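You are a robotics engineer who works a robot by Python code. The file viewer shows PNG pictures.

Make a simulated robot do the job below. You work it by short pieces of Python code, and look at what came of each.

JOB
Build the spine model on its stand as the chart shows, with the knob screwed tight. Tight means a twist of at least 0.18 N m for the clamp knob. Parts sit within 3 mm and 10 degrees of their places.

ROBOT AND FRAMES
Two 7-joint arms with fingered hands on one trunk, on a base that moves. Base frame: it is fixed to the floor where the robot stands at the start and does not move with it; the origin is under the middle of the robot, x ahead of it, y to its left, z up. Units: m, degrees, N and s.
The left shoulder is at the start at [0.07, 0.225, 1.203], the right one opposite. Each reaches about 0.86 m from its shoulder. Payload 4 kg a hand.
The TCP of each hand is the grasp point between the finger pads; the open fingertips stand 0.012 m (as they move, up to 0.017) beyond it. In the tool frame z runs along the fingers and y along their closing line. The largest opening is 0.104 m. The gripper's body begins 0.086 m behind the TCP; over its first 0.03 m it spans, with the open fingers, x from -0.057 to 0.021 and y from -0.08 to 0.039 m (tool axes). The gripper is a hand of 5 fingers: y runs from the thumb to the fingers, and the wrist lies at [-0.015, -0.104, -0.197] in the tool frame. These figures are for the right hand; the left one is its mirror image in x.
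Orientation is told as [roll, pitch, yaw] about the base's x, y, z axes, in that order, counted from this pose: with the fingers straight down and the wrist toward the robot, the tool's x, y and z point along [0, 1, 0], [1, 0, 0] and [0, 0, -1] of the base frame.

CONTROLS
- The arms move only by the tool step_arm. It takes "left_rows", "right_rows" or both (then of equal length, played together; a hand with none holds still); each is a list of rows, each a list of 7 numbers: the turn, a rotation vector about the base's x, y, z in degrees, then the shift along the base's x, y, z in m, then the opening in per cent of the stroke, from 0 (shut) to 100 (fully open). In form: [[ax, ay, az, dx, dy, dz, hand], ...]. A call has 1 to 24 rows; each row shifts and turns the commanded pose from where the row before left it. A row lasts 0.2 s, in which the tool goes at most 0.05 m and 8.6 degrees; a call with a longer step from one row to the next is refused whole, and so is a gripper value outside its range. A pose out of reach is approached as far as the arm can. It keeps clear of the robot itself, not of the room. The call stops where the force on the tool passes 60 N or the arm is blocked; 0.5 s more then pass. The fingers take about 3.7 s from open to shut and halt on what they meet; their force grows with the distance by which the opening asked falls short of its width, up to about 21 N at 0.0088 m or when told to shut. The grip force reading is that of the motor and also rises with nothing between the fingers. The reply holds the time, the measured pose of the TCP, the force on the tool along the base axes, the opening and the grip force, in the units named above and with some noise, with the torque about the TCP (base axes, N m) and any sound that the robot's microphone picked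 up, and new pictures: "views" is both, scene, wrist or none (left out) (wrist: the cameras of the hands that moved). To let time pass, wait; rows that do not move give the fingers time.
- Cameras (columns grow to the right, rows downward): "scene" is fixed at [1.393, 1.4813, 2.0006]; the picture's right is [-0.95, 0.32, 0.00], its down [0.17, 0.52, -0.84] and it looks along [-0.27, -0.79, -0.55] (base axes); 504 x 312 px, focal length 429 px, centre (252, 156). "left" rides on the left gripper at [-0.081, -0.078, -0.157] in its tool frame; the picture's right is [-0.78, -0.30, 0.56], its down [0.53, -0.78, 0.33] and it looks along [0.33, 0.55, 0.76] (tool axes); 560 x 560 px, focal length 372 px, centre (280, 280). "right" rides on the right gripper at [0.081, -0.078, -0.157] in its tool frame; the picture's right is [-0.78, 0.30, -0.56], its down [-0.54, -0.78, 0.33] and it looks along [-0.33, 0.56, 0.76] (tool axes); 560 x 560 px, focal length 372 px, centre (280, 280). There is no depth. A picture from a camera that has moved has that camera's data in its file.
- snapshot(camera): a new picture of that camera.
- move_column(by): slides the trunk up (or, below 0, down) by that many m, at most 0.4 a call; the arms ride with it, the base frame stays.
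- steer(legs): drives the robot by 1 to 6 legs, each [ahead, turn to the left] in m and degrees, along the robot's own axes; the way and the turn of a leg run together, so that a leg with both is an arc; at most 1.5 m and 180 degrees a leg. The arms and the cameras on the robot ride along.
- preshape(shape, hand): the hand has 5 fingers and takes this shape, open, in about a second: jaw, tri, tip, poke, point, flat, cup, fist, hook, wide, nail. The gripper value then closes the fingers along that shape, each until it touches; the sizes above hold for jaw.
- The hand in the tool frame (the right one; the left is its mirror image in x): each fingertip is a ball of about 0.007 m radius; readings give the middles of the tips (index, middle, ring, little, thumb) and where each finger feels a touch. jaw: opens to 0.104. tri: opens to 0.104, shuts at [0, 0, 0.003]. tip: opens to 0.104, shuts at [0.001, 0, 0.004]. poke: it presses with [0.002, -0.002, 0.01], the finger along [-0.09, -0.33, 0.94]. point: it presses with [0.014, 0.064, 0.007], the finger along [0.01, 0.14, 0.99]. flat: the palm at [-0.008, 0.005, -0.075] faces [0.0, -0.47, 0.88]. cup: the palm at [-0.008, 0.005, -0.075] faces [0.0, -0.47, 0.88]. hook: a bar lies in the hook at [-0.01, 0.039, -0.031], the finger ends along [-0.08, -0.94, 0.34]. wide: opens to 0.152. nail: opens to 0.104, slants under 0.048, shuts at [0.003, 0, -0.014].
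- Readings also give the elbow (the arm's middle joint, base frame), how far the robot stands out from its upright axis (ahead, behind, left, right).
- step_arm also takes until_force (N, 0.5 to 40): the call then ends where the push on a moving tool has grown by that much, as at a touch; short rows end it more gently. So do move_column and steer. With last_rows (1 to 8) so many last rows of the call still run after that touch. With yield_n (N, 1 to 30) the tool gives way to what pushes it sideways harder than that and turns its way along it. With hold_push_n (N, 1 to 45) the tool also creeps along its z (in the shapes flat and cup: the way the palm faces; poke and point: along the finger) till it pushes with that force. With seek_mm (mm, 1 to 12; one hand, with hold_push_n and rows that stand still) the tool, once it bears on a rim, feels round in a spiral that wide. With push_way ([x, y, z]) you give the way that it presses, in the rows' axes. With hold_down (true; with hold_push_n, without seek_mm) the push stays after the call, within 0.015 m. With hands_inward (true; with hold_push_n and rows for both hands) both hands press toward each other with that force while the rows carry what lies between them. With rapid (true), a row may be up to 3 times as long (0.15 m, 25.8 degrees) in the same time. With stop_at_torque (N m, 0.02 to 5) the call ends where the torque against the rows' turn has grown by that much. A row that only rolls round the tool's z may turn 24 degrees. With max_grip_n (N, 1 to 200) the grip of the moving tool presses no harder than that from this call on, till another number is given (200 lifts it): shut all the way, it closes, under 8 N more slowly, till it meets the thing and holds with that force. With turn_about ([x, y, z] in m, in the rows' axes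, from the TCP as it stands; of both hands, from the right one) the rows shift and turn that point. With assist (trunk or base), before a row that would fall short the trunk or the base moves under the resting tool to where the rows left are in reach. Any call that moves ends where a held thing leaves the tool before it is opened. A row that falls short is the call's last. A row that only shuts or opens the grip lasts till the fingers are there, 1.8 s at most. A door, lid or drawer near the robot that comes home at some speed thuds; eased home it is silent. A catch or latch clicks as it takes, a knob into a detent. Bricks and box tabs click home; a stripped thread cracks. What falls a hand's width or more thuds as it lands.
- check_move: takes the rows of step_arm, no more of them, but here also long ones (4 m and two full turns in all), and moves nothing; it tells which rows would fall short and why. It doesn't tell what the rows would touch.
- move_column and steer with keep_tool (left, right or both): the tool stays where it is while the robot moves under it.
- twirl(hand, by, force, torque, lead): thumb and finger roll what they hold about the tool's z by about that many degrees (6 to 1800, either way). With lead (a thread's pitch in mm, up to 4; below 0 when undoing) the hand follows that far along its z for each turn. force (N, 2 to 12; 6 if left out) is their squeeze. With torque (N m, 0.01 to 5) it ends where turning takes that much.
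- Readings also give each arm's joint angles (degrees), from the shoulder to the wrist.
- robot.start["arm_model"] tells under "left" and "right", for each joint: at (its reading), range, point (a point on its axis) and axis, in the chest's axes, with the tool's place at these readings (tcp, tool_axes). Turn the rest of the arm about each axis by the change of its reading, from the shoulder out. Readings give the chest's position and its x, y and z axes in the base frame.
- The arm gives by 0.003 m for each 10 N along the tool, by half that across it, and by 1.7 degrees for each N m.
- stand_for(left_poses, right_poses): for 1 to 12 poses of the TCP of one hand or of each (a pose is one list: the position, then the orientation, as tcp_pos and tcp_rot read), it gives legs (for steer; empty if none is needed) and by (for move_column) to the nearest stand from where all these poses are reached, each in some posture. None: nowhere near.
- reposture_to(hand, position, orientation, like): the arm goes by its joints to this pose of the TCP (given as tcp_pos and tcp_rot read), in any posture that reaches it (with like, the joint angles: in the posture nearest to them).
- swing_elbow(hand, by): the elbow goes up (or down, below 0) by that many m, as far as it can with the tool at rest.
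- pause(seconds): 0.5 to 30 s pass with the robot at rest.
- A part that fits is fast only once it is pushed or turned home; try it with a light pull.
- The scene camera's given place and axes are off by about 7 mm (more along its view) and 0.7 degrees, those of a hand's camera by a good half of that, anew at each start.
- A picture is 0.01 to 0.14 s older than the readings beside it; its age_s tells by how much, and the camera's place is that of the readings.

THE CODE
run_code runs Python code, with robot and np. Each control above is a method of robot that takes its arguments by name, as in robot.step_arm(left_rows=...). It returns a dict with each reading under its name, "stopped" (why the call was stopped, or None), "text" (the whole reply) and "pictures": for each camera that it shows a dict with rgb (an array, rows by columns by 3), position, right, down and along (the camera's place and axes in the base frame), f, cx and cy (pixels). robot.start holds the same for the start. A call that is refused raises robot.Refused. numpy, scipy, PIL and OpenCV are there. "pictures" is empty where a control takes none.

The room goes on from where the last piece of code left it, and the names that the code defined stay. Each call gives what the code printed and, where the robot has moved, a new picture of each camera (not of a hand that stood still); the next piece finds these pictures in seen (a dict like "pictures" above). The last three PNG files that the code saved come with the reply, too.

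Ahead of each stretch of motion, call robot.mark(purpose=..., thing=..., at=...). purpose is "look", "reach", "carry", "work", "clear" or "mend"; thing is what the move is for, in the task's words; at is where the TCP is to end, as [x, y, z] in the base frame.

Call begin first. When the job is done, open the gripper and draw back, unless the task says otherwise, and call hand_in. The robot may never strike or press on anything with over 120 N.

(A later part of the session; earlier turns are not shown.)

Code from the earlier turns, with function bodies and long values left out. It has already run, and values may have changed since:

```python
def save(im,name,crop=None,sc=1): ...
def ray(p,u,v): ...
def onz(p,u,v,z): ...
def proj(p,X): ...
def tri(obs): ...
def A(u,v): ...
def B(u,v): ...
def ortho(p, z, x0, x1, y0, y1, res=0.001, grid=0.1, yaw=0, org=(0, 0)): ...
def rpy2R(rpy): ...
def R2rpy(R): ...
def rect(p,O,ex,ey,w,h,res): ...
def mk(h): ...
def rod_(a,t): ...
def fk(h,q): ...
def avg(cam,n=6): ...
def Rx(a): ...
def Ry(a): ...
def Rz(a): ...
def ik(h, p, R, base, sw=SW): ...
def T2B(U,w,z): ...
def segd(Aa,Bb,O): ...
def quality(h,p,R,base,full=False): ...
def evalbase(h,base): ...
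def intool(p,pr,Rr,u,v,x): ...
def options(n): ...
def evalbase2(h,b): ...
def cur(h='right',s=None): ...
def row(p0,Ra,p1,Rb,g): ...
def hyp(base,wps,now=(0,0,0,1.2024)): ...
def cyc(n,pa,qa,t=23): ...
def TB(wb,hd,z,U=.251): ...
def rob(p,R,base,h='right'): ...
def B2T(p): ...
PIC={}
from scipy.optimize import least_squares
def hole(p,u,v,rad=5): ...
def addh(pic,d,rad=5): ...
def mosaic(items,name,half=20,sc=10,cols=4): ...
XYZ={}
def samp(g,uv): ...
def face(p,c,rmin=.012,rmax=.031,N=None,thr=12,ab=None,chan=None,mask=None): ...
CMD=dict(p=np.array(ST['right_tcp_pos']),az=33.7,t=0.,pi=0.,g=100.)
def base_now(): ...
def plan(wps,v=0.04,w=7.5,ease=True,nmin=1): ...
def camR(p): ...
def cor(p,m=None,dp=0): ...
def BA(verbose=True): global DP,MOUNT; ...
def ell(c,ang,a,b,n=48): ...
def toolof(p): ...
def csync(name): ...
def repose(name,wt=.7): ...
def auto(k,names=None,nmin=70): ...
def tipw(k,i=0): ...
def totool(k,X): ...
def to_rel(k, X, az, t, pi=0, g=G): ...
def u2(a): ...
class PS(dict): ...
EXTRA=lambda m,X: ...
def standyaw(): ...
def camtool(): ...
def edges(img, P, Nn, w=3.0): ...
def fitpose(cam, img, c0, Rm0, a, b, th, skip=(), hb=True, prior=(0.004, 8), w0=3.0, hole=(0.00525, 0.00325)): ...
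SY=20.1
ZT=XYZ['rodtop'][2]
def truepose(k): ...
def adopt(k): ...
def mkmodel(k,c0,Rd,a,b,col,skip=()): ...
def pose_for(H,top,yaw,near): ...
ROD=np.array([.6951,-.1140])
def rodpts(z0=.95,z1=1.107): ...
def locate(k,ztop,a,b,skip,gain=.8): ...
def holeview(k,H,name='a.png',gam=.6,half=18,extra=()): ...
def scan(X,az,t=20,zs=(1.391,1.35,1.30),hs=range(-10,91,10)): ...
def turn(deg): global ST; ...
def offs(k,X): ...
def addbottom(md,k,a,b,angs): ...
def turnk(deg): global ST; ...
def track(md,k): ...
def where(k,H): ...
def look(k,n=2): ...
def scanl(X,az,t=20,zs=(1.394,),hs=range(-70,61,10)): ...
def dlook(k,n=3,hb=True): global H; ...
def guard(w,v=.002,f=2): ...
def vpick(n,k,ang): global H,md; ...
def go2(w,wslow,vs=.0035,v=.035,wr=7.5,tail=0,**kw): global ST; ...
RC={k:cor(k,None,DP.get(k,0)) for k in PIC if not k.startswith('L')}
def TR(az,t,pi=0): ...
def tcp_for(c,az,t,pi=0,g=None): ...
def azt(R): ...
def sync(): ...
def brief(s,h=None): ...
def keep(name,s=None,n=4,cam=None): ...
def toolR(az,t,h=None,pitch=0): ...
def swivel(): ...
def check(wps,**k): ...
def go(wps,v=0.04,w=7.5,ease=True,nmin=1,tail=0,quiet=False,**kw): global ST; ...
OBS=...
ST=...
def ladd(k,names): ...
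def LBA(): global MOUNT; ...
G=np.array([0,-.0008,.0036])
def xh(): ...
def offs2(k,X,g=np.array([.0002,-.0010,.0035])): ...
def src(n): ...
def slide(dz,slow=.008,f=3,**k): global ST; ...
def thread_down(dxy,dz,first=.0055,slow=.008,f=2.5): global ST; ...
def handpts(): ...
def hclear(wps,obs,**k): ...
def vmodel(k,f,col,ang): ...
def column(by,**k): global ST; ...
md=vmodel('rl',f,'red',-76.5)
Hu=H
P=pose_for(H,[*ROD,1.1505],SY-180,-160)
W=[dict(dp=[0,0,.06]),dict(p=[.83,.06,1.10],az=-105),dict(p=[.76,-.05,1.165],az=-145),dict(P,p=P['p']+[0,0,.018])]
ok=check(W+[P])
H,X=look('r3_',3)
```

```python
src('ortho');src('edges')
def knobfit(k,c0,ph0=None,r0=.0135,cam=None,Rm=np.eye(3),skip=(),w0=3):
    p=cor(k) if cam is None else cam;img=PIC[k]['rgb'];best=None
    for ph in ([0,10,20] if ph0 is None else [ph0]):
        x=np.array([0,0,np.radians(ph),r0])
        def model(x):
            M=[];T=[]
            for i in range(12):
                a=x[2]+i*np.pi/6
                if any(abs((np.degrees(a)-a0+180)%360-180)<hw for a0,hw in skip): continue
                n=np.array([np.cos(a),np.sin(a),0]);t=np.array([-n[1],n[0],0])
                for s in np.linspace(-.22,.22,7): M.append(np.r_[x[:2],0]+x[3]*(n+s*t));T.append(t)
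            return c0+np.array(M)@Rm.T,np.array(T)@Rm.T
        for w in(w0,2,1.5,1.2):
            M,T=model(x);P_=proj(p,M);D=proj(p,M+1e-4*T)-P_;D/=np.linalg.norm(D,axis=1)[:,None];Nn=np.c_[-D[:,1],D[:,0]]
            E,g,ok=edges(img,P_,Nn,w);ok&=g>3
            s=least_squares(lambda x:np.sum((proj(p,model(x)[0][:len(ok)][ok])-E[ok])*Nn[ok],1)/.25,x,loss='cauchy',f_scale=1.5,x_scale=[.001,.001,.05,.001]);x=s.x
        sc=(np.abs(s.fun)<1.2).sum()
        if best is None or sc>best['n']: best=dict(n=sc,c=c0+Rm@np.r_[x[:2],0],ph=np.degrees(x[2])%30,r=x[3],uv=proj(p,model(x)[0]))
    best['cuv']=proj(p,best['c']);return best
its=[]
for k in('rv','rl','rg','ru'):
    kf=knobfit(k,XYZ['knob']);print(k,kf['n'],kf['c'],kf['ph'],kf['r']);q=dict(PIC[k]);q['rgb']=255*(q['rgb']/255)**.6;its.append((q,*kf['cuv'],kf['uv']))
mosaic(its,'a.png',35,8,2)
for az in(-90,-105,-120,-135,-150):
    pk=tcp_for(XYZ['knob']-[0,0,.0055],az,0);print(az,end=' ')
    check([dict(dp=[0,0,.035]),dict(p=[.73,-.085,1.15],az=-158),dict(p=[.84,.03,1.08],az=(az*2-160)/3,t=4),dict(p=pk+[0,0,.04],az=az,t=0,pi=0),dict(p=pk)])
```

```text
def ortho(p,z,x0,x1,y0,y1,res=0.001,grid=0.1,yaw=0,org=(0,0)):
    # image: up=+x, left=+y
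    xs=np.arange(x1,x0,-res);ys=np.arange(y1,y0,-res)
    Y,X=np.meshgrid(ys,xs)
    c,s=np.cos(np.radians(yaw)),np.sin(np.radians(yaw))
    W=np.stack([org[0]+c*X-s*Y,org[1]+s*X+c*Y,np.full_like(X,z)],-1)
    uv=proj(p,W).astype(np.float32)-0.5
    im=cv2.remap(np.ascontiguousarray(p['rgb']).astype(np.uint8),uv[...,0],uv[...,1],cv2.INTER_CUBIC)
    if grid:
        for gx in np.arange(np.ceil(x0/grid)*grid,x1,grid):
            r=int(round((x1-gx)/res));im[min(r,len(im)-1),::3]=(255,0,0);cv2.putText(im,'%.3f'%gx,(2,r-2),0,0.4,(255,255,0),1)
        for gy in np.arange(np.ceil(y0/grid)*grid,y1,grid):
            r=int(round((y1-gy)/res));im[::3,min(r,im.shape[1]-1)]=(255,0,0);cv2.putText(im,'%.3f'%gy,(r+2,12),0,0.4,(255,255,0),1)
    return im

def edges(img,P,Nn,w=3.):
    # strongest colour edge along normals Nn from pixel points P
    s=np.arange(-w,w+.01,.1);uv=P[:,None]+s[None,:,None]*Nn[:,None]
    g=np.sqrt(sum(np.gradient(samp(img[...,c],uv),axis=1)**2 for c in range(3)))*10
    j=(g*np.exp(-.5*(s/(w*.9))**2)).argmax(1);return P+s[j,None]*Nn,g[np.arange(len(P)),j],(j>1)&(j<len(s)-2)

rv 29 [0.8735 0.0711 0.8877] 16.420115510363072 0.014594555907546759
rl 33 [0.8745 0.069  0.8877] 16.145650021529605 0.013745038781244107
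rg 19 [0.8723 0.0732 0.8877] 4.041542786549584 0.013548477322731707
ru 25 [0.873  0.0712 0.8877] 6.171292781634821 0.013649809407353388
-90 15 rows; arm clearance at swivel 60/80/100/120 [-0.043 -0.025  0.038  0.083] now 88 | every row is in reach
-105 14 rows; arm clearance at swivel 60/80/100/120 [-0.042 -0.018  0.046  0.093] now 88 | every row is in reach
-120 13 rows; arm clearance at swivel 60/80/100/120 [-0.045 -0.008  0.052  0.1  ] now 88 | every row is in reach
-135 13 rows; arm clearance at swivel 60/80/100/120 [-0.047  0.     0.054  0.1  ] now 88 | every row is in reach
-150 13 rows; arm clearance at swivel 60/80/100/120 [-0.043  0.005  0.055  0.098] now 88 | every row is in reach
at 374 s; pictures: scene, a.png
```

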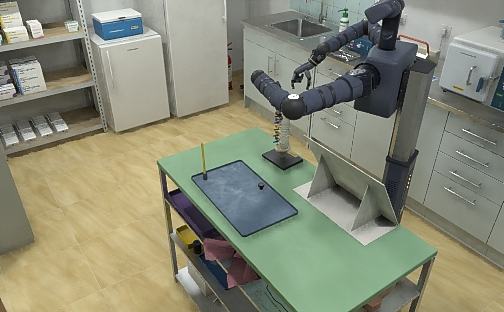

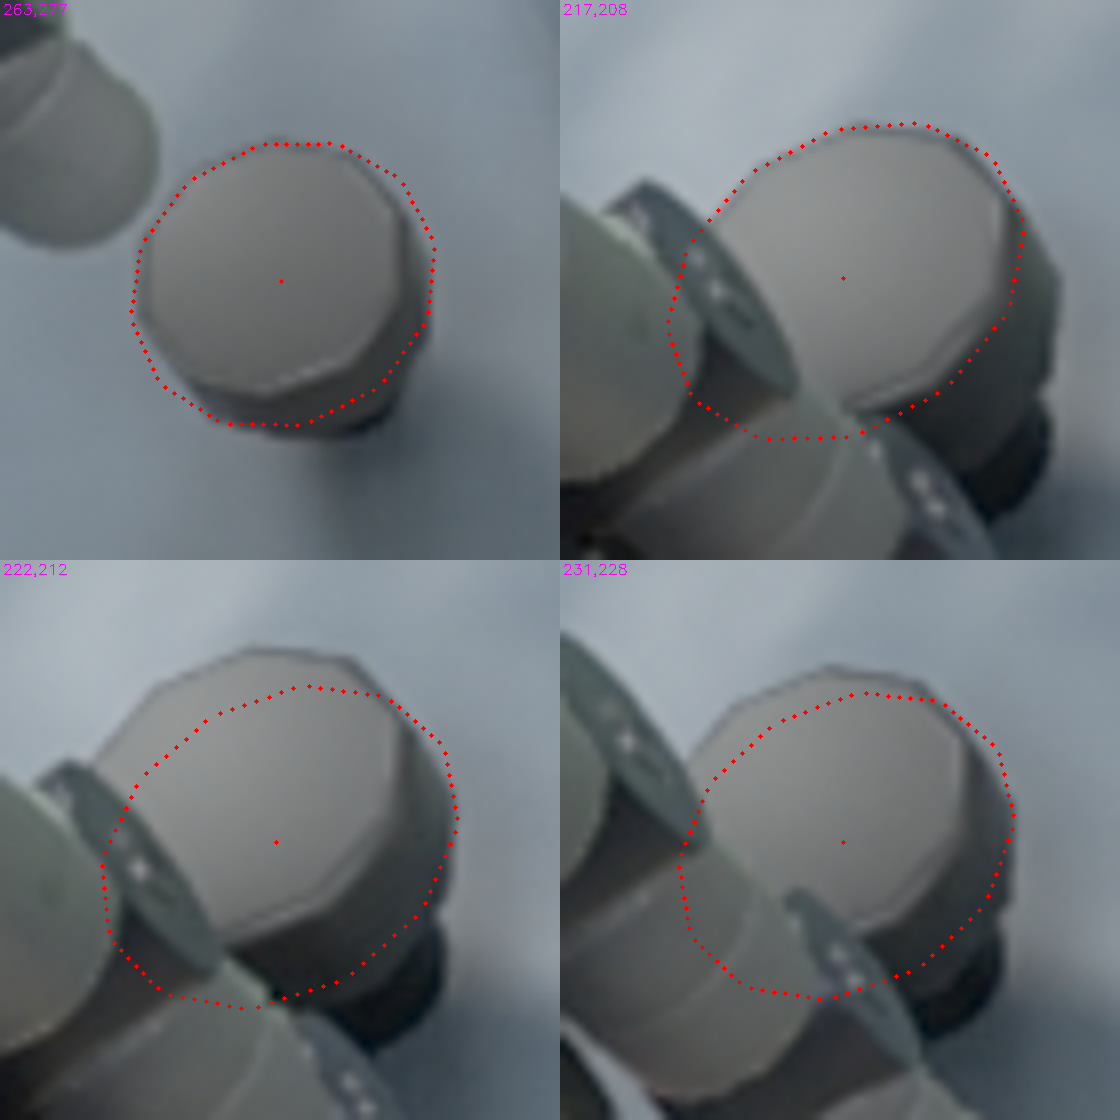

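```python
V=np.array([(278,138),(350,150),(400,210),(398,300),(345,370),(265,398),(185,380),(138,315),(145,232),(200,165)])/8+[263,277]
Q=np.array([onz(cor('rv'),*v,.8877) for v in V]);cq=Q.mean(0);print(cq,np.linalg.norm(Q-cq,axis=1),np.degrees(np.arctan2(*(Q-cq).T[[1,0]]))%36)
print(type(RC),list(RC.keys()) if isinstance(RC,dict) else None)
its=[];ks=[]
for k,p in RC.items():
    uv=proj(p,XYZ['knob']);dist=(XYZ['knob']-p['position'])@p['along']
    if 30<uv[0]<530 and 30<uv[1]<530 and 0<dist<.42 and not(uv[0]>300 and uv[1]>230):
        q=dict(p);q['rgb']=255*(q['rgb']/255)**.6;its.append((q,*uv));ks.append((k,round(dist,2)))
print(ks);mosaic(its[:20],'a.png',35,4,5)
```

```text
[0.8744 0.0691 0.8877] [0.0136 0.0138 0.0135 0.0135 0.0138 0.0138 0.0138 0.0136 0.0135 0.0136] [ 7.4387 11.5012 11.0741  6.4015  6.7383  9.19   10.3861  9.3728  7.4207  6.3301]
<class 'dict'> ['r0', 'r1', 'r2', 'd1h', 'd1l', 'd1t', 'd1g', 'd1u', 'd1l2', 'd1t2', 'd1g2', 'd1u2', 'd1u3', 'rod1', 'rod2', 'rod3', 'rod4', 'rod5', 'bh', 'bl', 'bg', 'bu', 'b1', 'b2', 'b3', 'b4', 'b5', 'b6', 'drv', 'drh', 'drt', 'drt2', 'drg', 'dru', 'dr1', 'dr2', 'dr3', 'dr4', 'gv', 'gh', 'gl', 'gu', 'g0', 'g1', 'g2', 'g3', 'g3b', 'g4', 'g5', 'g6', 'after_g', 'd3v', 'd3h', 'd3l', 'd3t', 'd3u', 'd31', 'd32', 'd33', 'd34', 'd35', 'yh', 'yl', 'yu', 'y0', 'y1', 'y2', 'y3', 'y4', 'd4v', 'd4h', 'd4t', 'd4u', 'd40', 'd41', 'd42', 'd43', 'd44', 'pv', 'ph', 'pl', 'pu', 'p0', 'p1', 'p2', 'p3', 'p4', 'after_p']
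[('d1h', np.float64(0.28)), ('d1l', np.float64(0.24)), ('d1t', np.float64(0.22)), ('d1g', np.float64(0.22)), ('d1u', np.float64(0.25)), ('d1l2', np.float64(0.23)), ('d1t2', np.float64(0.21)), ('d1g2', np.float64(0.21)), ('d1u2', np.float64(0.22)), ('d1u3', np.float64(0.22)), ('g6', np.float64(0.4))]
at 374 s; pictures: a.png
```

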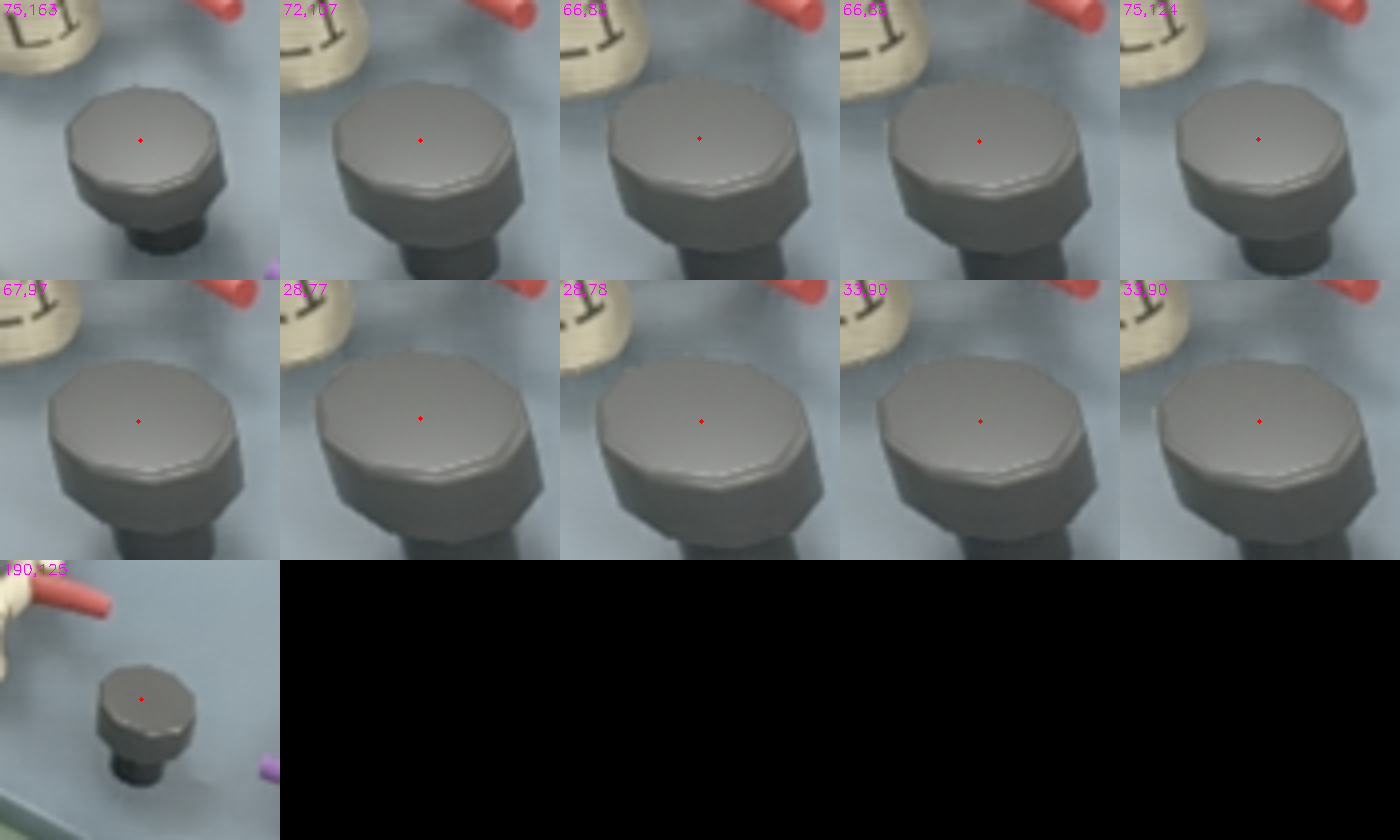

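```python
def knobfit(p,c0,ph,r0=.0130,Rm=np.eye(3),skip=(),w0=3,fixr=False):
    img=p['rgb'];x=np.array([0,0,np.radians(ph),r0])
    idx=[i for i in range(10) if not any(abs((ph+36*i-a0+180)%360-180)<hw for a0,hw in skip)]
    def model(x):
        M=[];T=[]
        for i in idx:
            a=x[2]+i*np.pi/5;n=np.array([np.cos(a),np.sin(a),0]);t=np.array([-n[1],n[0],0])
            for s in np.linspace(-.26,.26,7): M.append(np.r_[x[:2],0]+x[3]*(n+s*t));T.append(t)
        return c0+np.array(M)@Rm.T,np.array(T)@Rm.T
    for w in(w0,2,1.5,1.2):
        M,T=model(x);P_=proj(p,M);D=proj(p,M+1e-4*T)-P_;D/=np.linalg.norm(D,axis=1)[:,None];Nn=np.c_[-D[:,1],D[:,0]]
        E,g,ok=edges(img,P_,Nn,w);ok&=g>3
        s=least_squares(lambda x:np.r_[np.sum((proj(p,model(x)[0][ok])-E[ok])*Nn[ok],1)/.25,(x[3]-r0)/(.00002 if fixr else .001)],x,loss='cauchy',f_scale=1.5,x_scale=[.001,.001,.05,.001]);x=s.x
    c=c0+Rm@np.r_[x[:2],0]
    return dict(n=int((np.abs(s.fun)<1.5).sum()),c=c,ph=np.degrees(x[2]),r=x[3],uv=proj(p,model(x)[0]),cuv=proj(p,c))
K0=np.array([.8735,.0707,.890]);its=[];A=np.zeros((3,3));B=np.zeros(3)
for p in [cor('rv'),RC['d1h'],RC['d1t'],RC['d1u3'],RC['g6']]:
    kf=knobfit(p,K0,26.5);print(kf['n'],kf['c'],kf['ph'],kf['r']);o,dd=ray(p,*kf['cuv']);dd=dd/np.linalg.norm(dd);M=np.eye(3)-np.outer(dd,dd);A+=M;B+=M@o
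K0=np.linalg.solve(A,B);print(K0)
def knobpts(c,ph,Rm=np.eye(3),hh=.012,rs=.008,ht=.025):
    a=np.radians(ph+18+36*np.arange(10));b=np.radians(np.arange(0,360,20))
    return c+np.r_[np.c_[.014*np.cos(a),.014*np.sin(a),0*a],np.c_[.014*np.cos(a),.014*np.sin(a),0*a-hh],np.c_[rs*np.cos(b),rs*np.sin(b),0*b-ht]]@Rm.T
for p in [cor('rv'),cor('rl'),RC['d1h'],RC['d1t'],RC['d1u3'],RC['g6']]:
    q=dict(p);q['rgb']=255*(q['rgb']/255)**.6;its.append((q,*proj(p,K0-[0,0,.008]),proj(p,knobpts(K0,26.5,ht=K0[2]-.8645))))
mosaic(its,'a.png',38,6,3)
```

```text
62 [0.874  0.0702 0.89  ] 27.00856868519149 0.013051364082463117
62 [0.8739 0.0699 0.89  ] 28.398658887831413 0.013077984626700312
57 [0.8739 0.0694 0.89  ] 27.338983824946716 0.013055604373075678
47 [0.873  0.0701 0.89  ] 25.44412862400844 0.012341515498727175
64 [0.8729 0.0692 0.89  ] 26.09699002734297 0.012956964109941103
[0.8737 0.07   0.8896]
at 374 s; pictures: a.png
```

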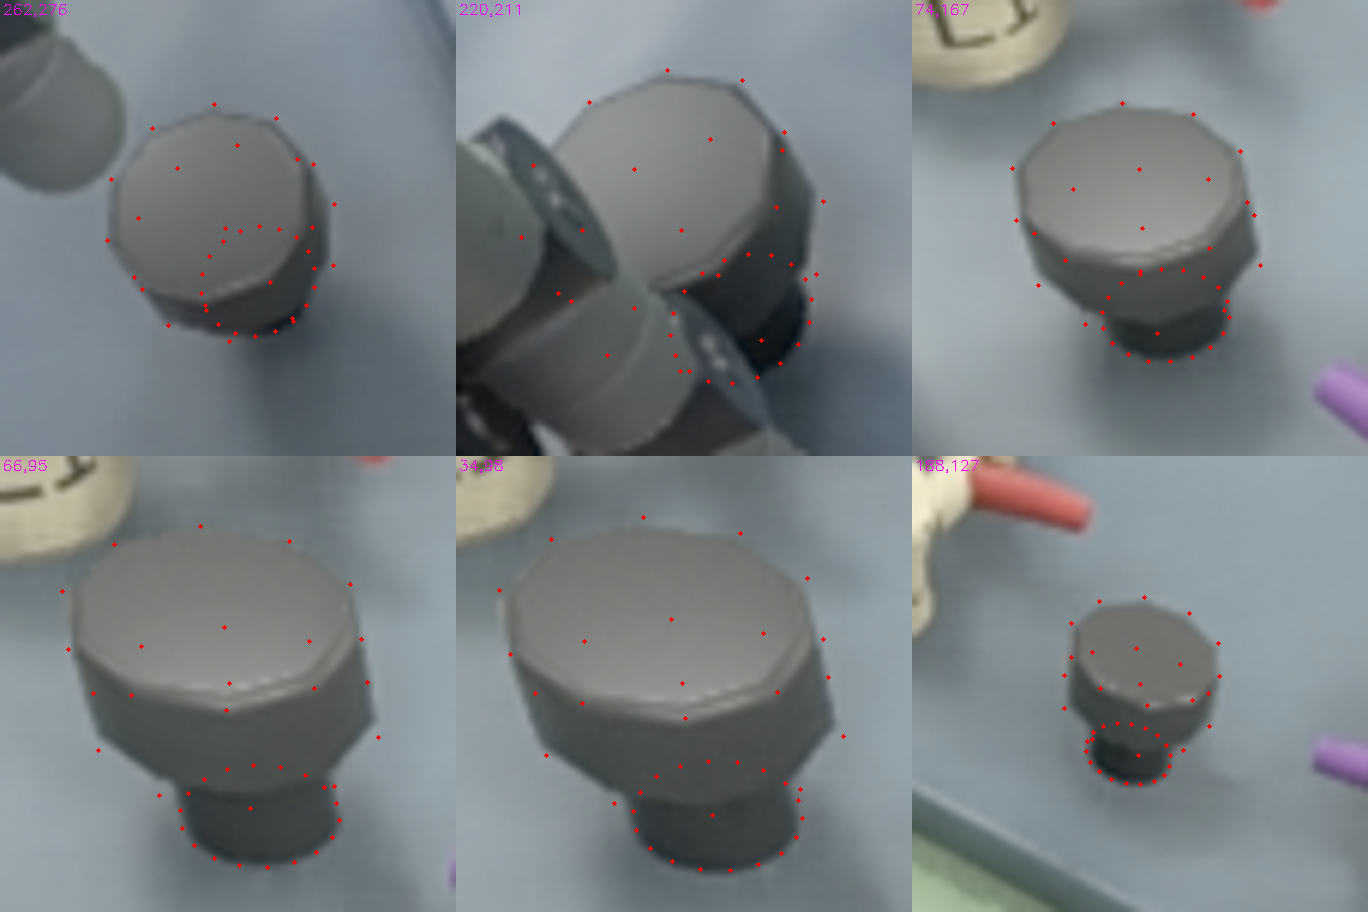

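```python
XYZ['knob']=K0.copy()
robot.mark(purpose='clear',thing='red vertebra L1',at=[float(CMD['p'][0]),float(CMD['p'][1]),1.145])
go([dict(g=50)],quiet=True)
keep('r4_',n=3);repose('r4_')
pk=tcp_for(K0-[0,0,.0058],-153,0);print(pk)
W=[dict(dp=[0,0,.038]),dict(p=[.74,-.075,1.155],az=-160,t=11),dict(p=[.855,.05,1.07],az=-155,t=2,g=40),dict(p=pk+[0,0,.10],az=-153,t=0,pi=0,g=37)]
if check(W):
    robot.mark(purpose='reach',thing='clamp knob',at=[float(x) for x in pk])
    go(W,v=.035)
    keep('kv',n=3);print(repose('kv'))
    check([dict(p=pk)])
    Sx=np.array(ST['chest position'])+np.array(ST['chest axes']).T@[.07,.225,0];print('upper arm clearance',segd(Sx[None],np.array(ST['left_elbow'])[None],OBS)-.05)
```

```text
[0.873  0.0696 0.8874]
11 rows; arm clearance at swivel 60/80/100/120 [-0.008  0.048  0.105  0.149] now 88 | every row is in reach
stopped: None | time_s 378.4 | tcp_pos [0.8744, 0.0703, 0.989] | tcp_rot [-0.1, -0.2, -153.1] | force [1.1, -0.2, 0.0] | torque [0.01, 0.02, -0.01] | grip_width 0.039 | gripper_force 0.0 | joint angles [64.4, 91.1, -87.7, 78.4, 128.9, -85.4, -122.2] | elbow [0.7393, 0.2709, 1.303] | chest position [0.2465, 0.0009, 1.3084]
  tips [0.0002, 0.0271, 0.004] [-0.0001, -0.0278, 0.0035] {"left joints allow a turn about the tool's z of": [80.0, -100.0]}
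  err mm [1.4 0.7 1.6] swivel 109
(array([-1.8, -1. , -0.9]), array([ 0.2 , -0.13, -0.02]))
4 rows; arm clearance at swivel 60/80/100/120 [-0.044  0.007  0.056  0.098] now 109 | every row is in reach
upper arm clearance [0.1264]
at 378 s; pictures: scene, left
```

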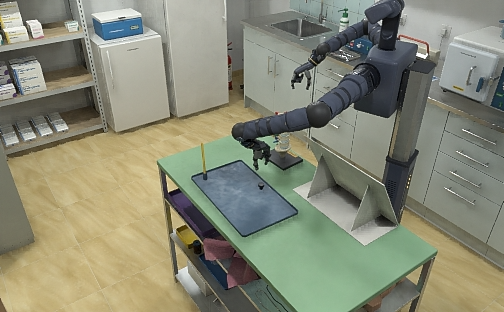

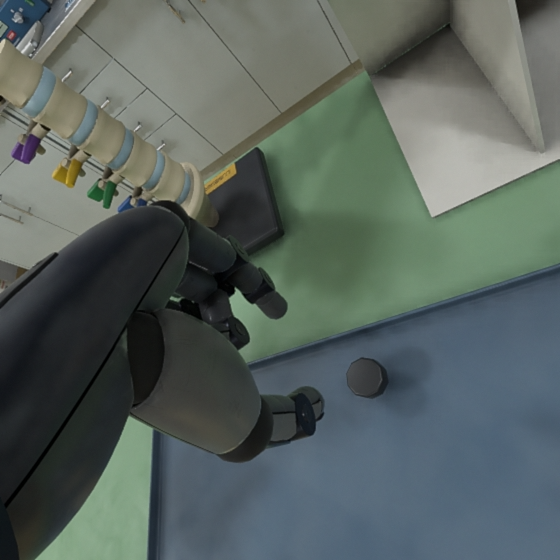

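```python
kf=knobfit(cor('kv'),K0,27);print(kf['n'],kf['c'],kf['ph'],kf['r']);d=offs2('kv',kf['c'],G)
go2([dict(dp=d*.6+[0,0,-.07])],[dict(dp=[0,0,-.012])],v=.025,vs=.004)
keep('kh',n=3);print(repose('kh'));kf=knobfit(cor('kh'),K0,27);print(kf['n'],kf['c'],kf['ph'],kf['r']);d=offs2('kh',kf['c'],G)
q=cor('kh');q['rgb']=255*(q['rgb']/255)**.6;mosaic([(q,*kf['cuv'],kf['uv'])],'a.png',80,6,1)
save(PIC['kv']['rgb'],'b.png',(0,20,290,270),4)
```

```text
65 [0.8741 0.0693 0.8896] 27.22784836349611 0.013002677409154761
offset mm: along y 0.85, toward index side -0.73
stopped: None | time_s 380.5 | tcp_pos [0.8739, 0.071, 0.906] | tcp_rot [-0.1, -0.1, -153.1] | force [-0.3, 0.4, 0.4] | torque [-0.02, 0.03, 0.01] | grip_width 0.039 | gripper_force 0.0 | joint angles [62.3, 83.6, -99.4, 70.2, 134.6, -76.0, -131.6] | elbow [0.7587, 0.2389, 1.282] | chest position [0.2466, 0.0008, 1.3089]
  tips [0.0002, 0.0271, 0.004] [-0.0001, -0.0278, 0.0035] {"left joints allow a turn about the tool's z of": [70.0, -110.0]}
  err mm [1.2 2.  0.6] swivel 121
(array([-2.8, -2.2,  0.1]), array([ 0.09, -0.07, -0.11]))
60 [0.8736 0.0701 0.8896] 27.308218591023863 0.013014636393235003
offset mm: along y 0.39, toward index side -0.45
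at 381 s; pictures: scene, left, a.png, b.png
```

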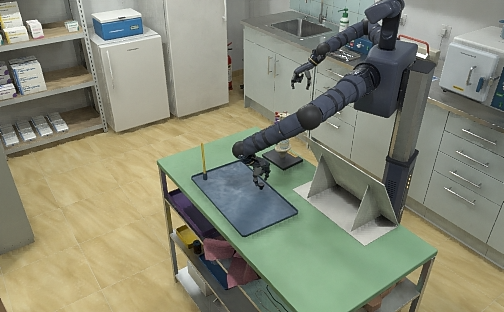

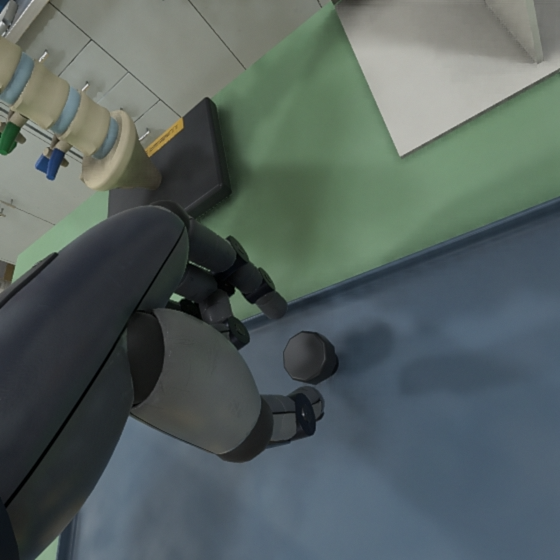

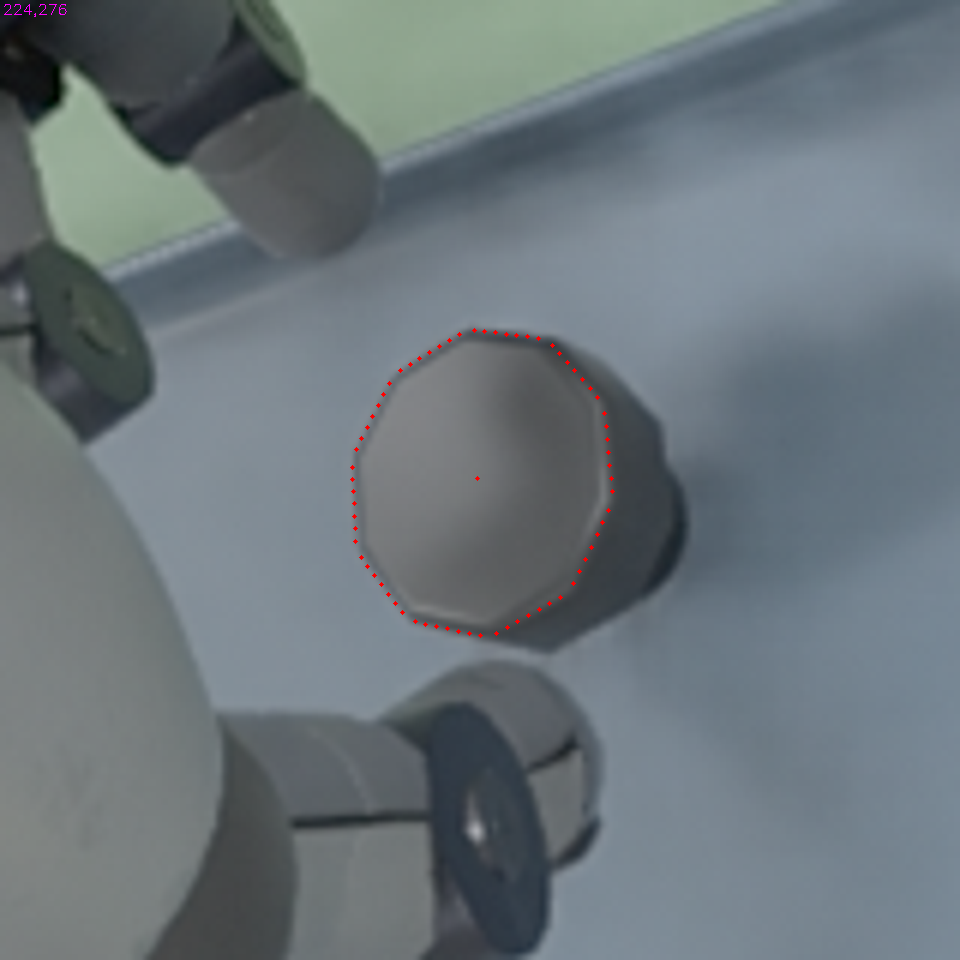

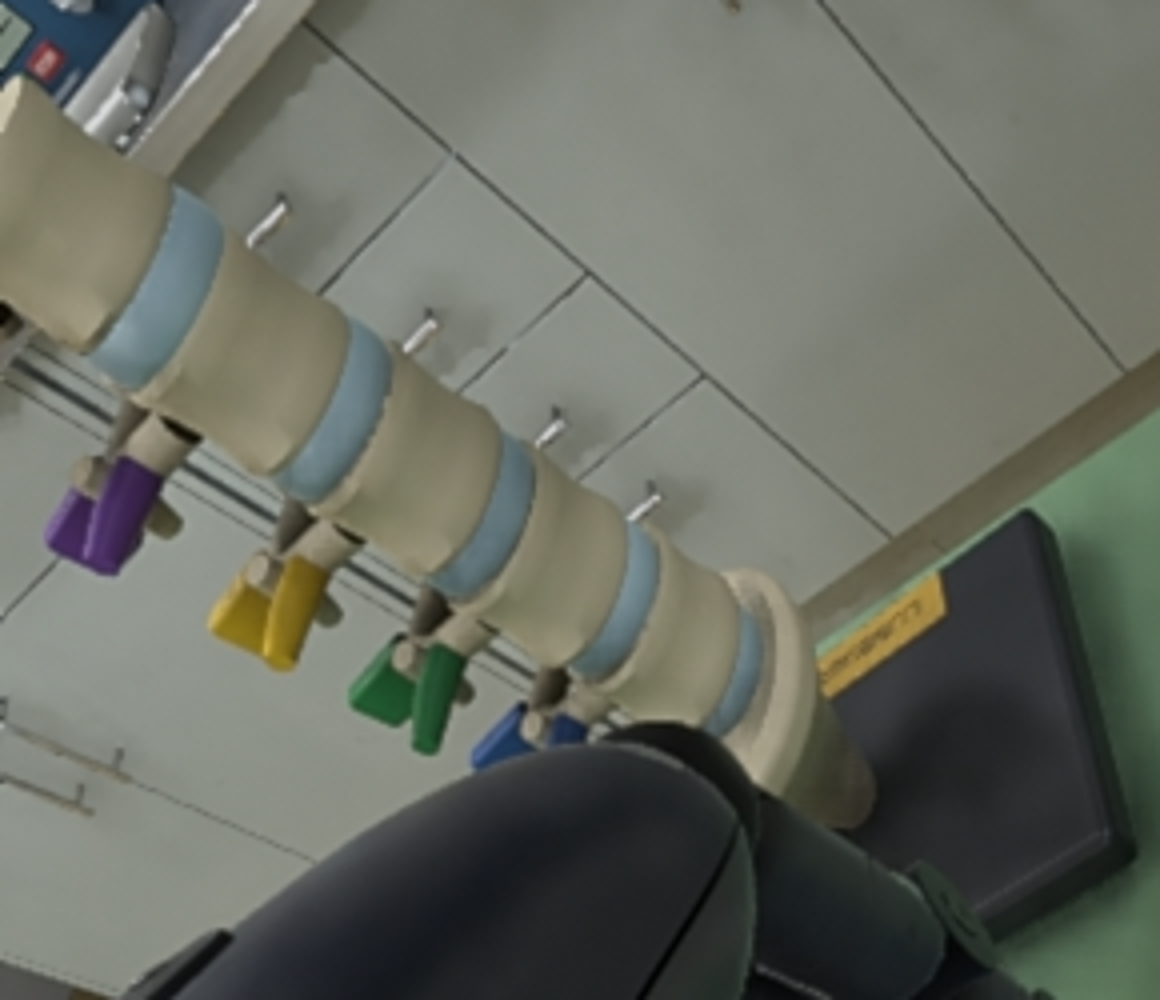

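```python
go([dict(dp=d*.5+[0,0,pk[2]-toolof('kh')[0][2]])],v=.005,quiet=True)
keep('kl',n=3);print(repose('kl'));kf=knobfit(cor('kl'),K0,27,skip=[(-153,10),(27,10)]);print(kf['n'],kf['c'],kf['ph'],kf['r'],toolof('kl')[0]);d=offs2('kl',kf['c'],G)
HK=dict(c=totool('kl',kf['c']),R=toolof('kl')[1].T@Rz(kf['ph']-180));print(HK['c'])
def gam(p,g=.6): q=dict(p);q['rgb']=255*(q['rgb']/255)**g;return q
def klook(k,n=3):
    keep(k,n=n);repose(k);cam=dict(camtool(),rgb=PIC[k]['rgb'])
    f=knobfit(cam,HK['c'],0,Rm=HK['R'],skip=[(0,10),(180,10)]);print(k,'knob in tool',f['n'],(f['c']*1000).round(2),round(f['ph'],1),round(f['r']*1000,2))
    Hh=dict(c=f['c'],R=HK['R']@Rz(f['ph']),cuv=f['cuv']);Hh['item']=(gam(cam),*f['cuv'],np.r_[f['uv'],proj(cam,knobpts(Hh['c'],0,Hh['R'],hh=.0105,rs=.0077,ht=.025))]);return Hh
H0k=klook('kl')
if np.linalg.norm(d)<.002 and not ST['stopped']:
    go([dict(g=0)],tail=1,max_grip_n=6)
    robot.mark(purpose='carry',thing='clamp knob',at=[float(ROD[0]),float(ROD[1]),1.14])
    go([dict(dp=[0,0,.015])],v=.005)
    H1k=klook('ku');mosaic([H0k['item'],H1k['item']],'a.png',55,6,2)
```

```text
(array([-0.2,  0.1,  0.3]), array([ 0.07, -0.09, -0.05]))
42 [0.8734 0.0695 0.8896] 27.4425904511028 0.012835797869970675 [0.8733 0.0687 0.8858]
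offset mm: along y 0.34, toward index side 0.68
[-0.0007 -0.0005 -0.0039]
kl knob in tool 43 [-0.7  -0.45 -3.85] 0.2 12.84
stopped: None | time_s 383.4 | tcp_pos [0.8733, 0.0686, 0.8858] | tcp_rot [-0.1, -0.1, -153.1] | force [-0.4, -0.1, -0.4] | torque [0.02, 0.02, 0.0] | grip_width 0.0239 | gripper_force 5.6 | joint angles [59.8, 81.3, -99.8, 67.4, 136.2, -74.4, -133.8] | elbow [0.7637, 0.2272, 1.2715] | chest position [0.2467, 0.0009, 1.3089]
  tips [-0.0004, 0.0171, 0.0042] [0.0006, -0.0209, 0.0029] {'left_mean force': [-0.01, -0.02, 0.28], 'left_touch': [[-0.0012, 0.0114, 0.0037], None, None, None, [-0.001, -0.015, 0.0032]], 'right_mean force': [0.21, -0.22, 0.18], "left joints allow a turn about the tool's z of": [70.0, -110.0]}
  err mm [ 0.6 -0.1 -1.1] swivel 124
stopped: None | time_s 384.7 | tcp_pos [0.874, 0.0692, 0.9025] | tcp_rot [-0.1, -0.1, -153.1] | force [-0.5, 0.1, 0.6] | torque [-0.04, 0.01, -0.01] | grip_width 0.0239 | gripper_force 6.3 | joint angles [61.2, 83.2, -98.6, 69.7, 134.7, -75.7, -131.9] | elbow [0.7583, 0.2361, 1.278] | chest position [0.2466, 0.0009, 1.3089]
  tips [-0.0004, 0.0171, 0.0042] [-0.0001, -0.0201, 0.0023] {'left_touch': [[-0.0019, 0.0136, 0.0036], None, None, None, [-0.0013, -0.0152, 0.0026]], "left joints allow a turn about the tool's z of": [70.0, -110.0]}
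  err mm [1.3 0.5 0.6] swivel 121
ku knob in tool 39 [-0.54 -1.   -3.85] -0.9 12.91
at 385 s; pictures: scene, left, a.png
```

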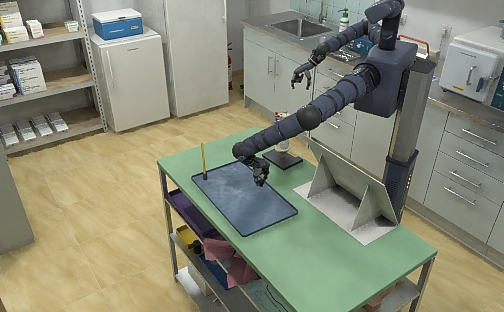

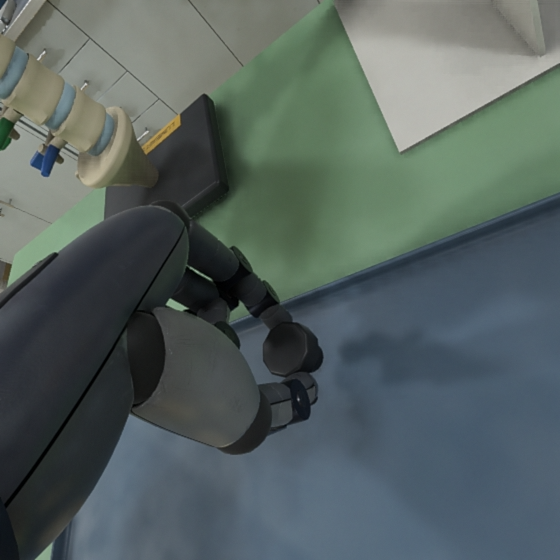

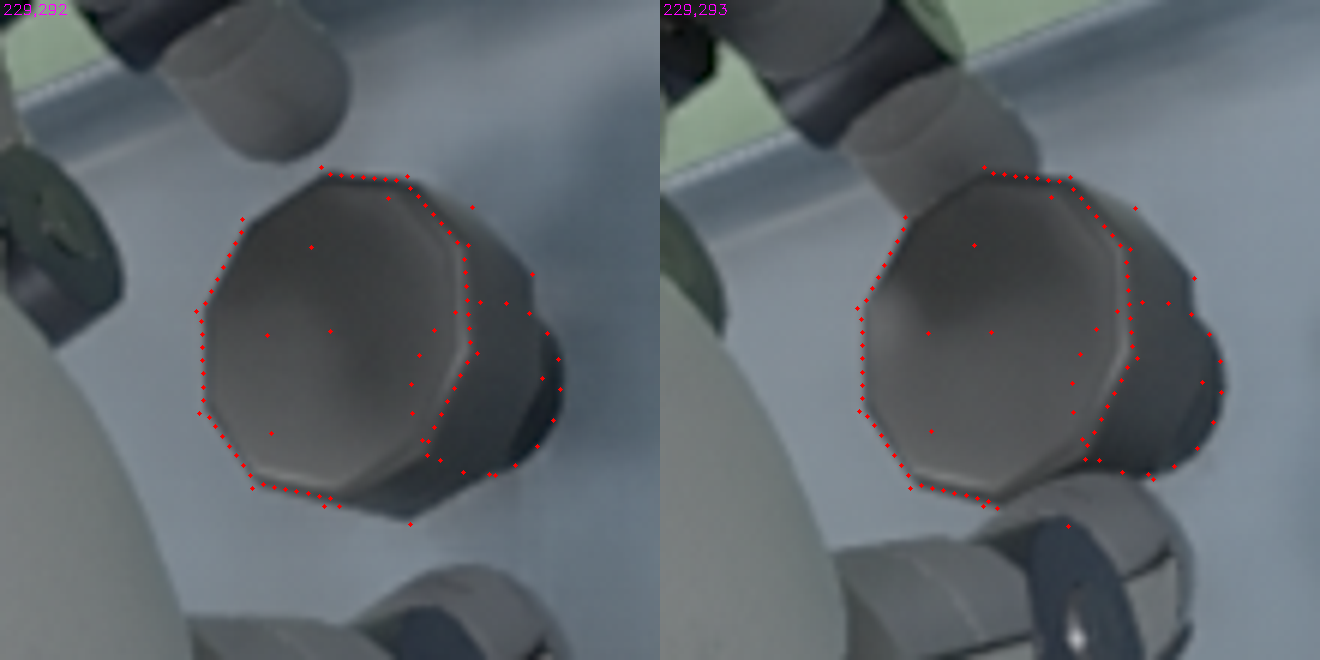

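```python
HK=dict(c=H1k['c'],R=H1k['R'])
RODL=ROD+np.array([-.0007,0])
Pk=dict(p=np.r_[RODL,1.165]-TR(-153,0)@HK['c']-[.001,.0005,0],az=-153,t=0,pi=0)
W=[dict(dp=[-.005,-.005,.06]),dict(p=[.80,-.005,1.14]),dict(p=[.735,-.075,1.18]),dict(Pk,p=Pk['p']+[0,0,.014])]
if check(W+[Pk]):
    go2(W,[Pk],v=.032)
    Hk=klook('k1');X=where('k1',Hk)
    p=cor('k1');mosaic([(gam(p),*proj(p,np.r_[RODL,ZT]),np.r_[proj(p,ell(np.r_[RODL,ZT],0,2.6,2.6,16)),proj(p,ell(np.r_[RODL,1.1078],SY,20.8,16,48)),proj(p,rodpts(1.1))])],'a.png',55,10,1)
```

```text
13 rows; arm clearance at swivel 60/80/100/120 [-0.039  0.013  0.064  0.107] now 121 | every row is in reach
stopped: None | time_s 389.0 | tcp_pos [0.6929, -0.115, 1.1612] | tcp_rot [-0.1, -0.1, -153.1] | force [0.1, 0.4, 0.1] | torque [-0.04, -0.01, 0.02] | grip_width 0.0239 | gripper_force 5.9 | joint angles [84.7, 82.2, -74.8, 117.5, 127.3, -82.8, -64.0] | elbow [0.7675, 0.2232, 1.3097] | chest position [0.2467, 0.0009, 1.3082]
  tips [-0.0004, 0.0171, 0.0042] [-0.0001, -0.0201, 0.0023] {'left_touch': [[-0.001, 0.013, 0.0036], None, None, None, [-0.0015, -0.0158, 0.0033]], "left joints allow a turn about the tool's z of": [140.0, -70.0]}
  err mm [0.1 0.4 0.1] swivel 84
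k1 knob in tool 40 [-0.66 -0.89 -3.85] -0.6 12.96
part top [ 0.6932 -0.1141  1.1651] off mm [-1.9 -0.1] rpy [  -0.1    0.  -154. ]
at 389 s; pictures: scene, left, a.png
```

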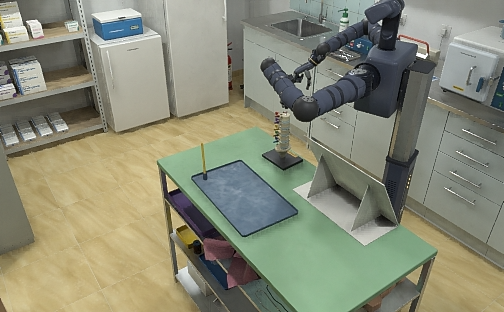

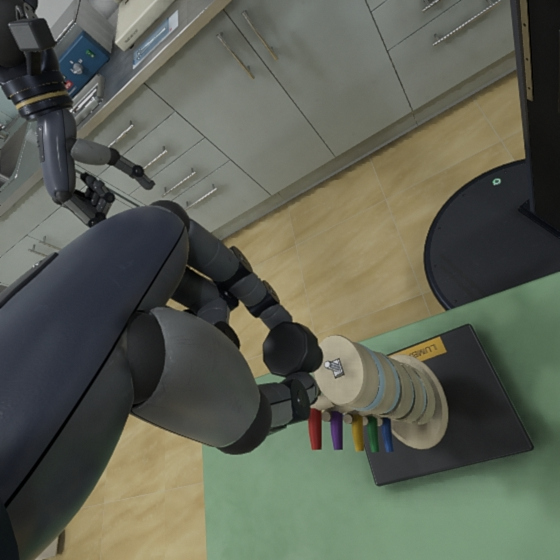

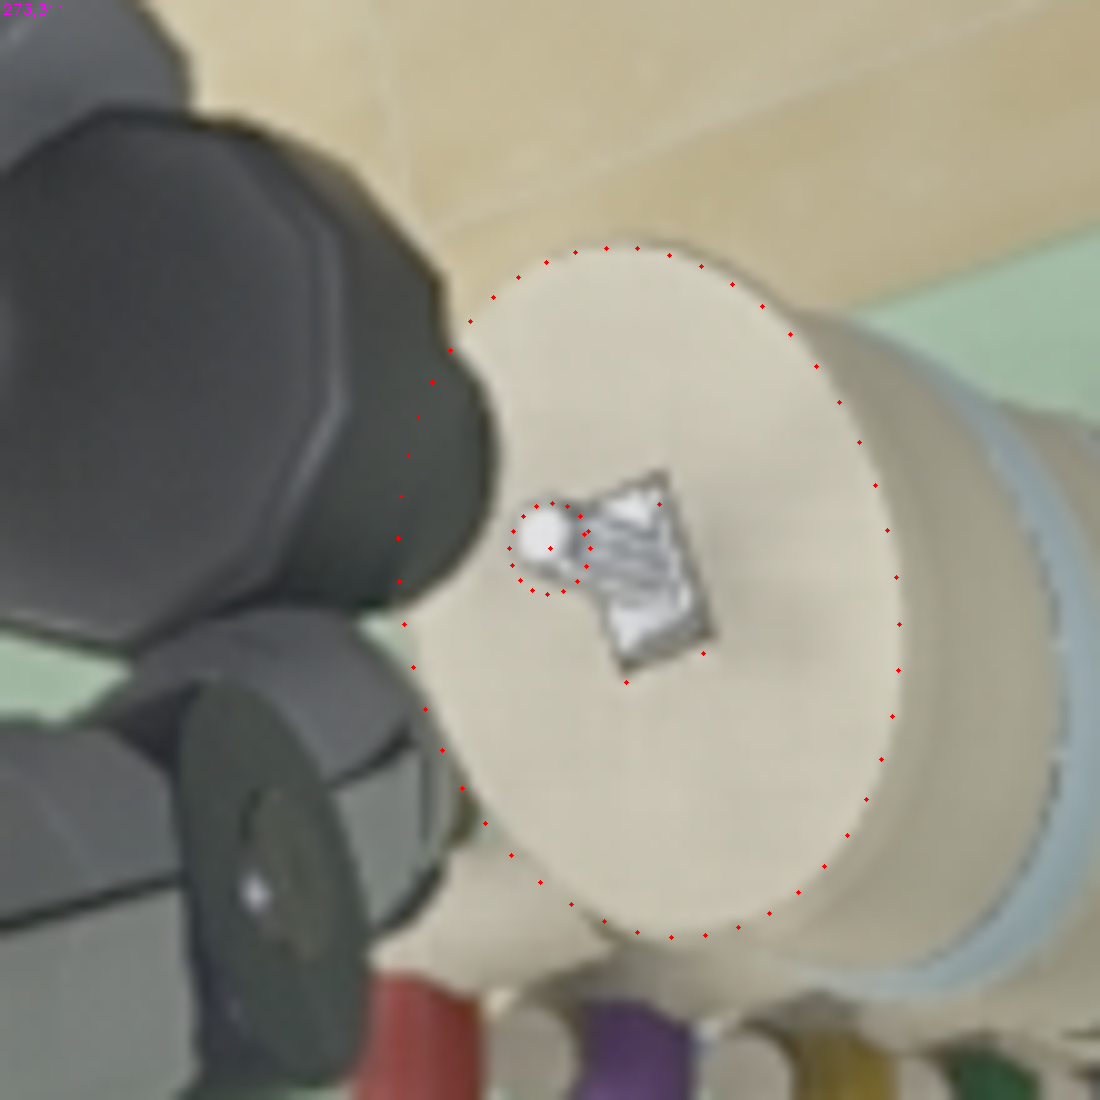

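```python
def topfit(k,angs=np.arange(10,150,3.),z=1.1078,w0=3):
    p=cor(k);t=np.radians(angs);M=np.c_[.0208*np.cos(t),.016*np.sin(t),0*t]@Rz(SY).T;T=np.c_[-.0208*np.sin(t),.016*np.cos(t),0*t]@Rz(SY).T;x=RODL.copy()
    for w in(w0,2,1.5):
        P_=proj(p,np.r_[x,z]+M);D=proj(p,np.r_[x,z]+M+1e-2*T)-P_;D/=np.linalg.norm(D,axis=1)[:,None];Nn=np.c_[-D[:,1],D[:,0]]
        E,g,ok=edges(p['rgb'],P_,Nn,w);ok&=g>4
        s=least_squares(lambda x:np.sum((proj(p,np.r_[x,z]+M[ok])-E[ok])*Nn[ok],1)/.25,x,loss='cauchy',f_scale=1.5,x_scale=.001);x=s.x
    print('L1 centre',((x-ROD)*1000).round(2),int((np.abs(s.fun)<1.5).sum()),len(M));return x,proj(p,np.r_[x,z]+M)
xc,uv=topfit('k1');print(onz(cor('k1'),273+54.8,311+53.8,ZT)[:2]-ROD,onz(cor('k1'),273+(628+662)/20,311+(676+470)/20,1.1078)[:2]-ROD)
d=np.r_[xc-X[:2],0];print(d)
guard([dict(dp=d*.5+[0,0,-.0165])],v=.0035,f=2)
Hk=klook('k2');X=where('k2',Hk);xc,uv=topfit('k2');print('knob minus L1 centre',(X[:2]-xc)*1000)
mosaic([(gam(cor('k2')),*proj(cor('k2'),np.r_[RODL,ZT]),uv)],'a.png',60,8,1)
```

```text
L1 centre [-0.86  0.19] 47 47
[-0.0013 -0.0002] [-0.0011  0.0005]
[0.0011 0.0003 0.    ]
stopped: None | time_s 390.4 | tcp_pos [0.6934, -0.1147, 1.1451] | tcp_rot [-0.1, -0.1, -153.1] | force [-0.2, -0.8, -0.4] | torque [0.0, -0.04, 0.01] | grip_width 0.0239 | gripper_force 5.9 | joint angles [82.7, 82.5, -75.8, 117.8, 125.9, -80.7, -65.7] | elbow [0.7636, 0.2271, 1.3083] | chest position [0.2466, 0.0009, 1.3082]
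  tips [-0.0004, 0.0171, 0.0042] [-0.0001, -0.0201, 0.0023] {'left_touch': [[-0.0006, 0.0134, 0.0032], None, None, None, [-0.0007, -0.0143, 0.0029]], "left joints allow a turn about the tool's z of": [140.0, -70.0]}
  err mm [0.1 0.6 0.5] swivel 86
k2 knob in tool 39 [-0.68 -0.86 -3.85] -0.3 12.97
part top [ 0.6937 -0.1139  1.1487] off mm [-1.4  0.1] rpy [  -0.     0.1 -153.8]
L1 centre [-0.64  0.27] 47 47
knob minus L1 centre [-0.8087 -0.2022]
at 390 s; pictures: scene, left, a.png
```

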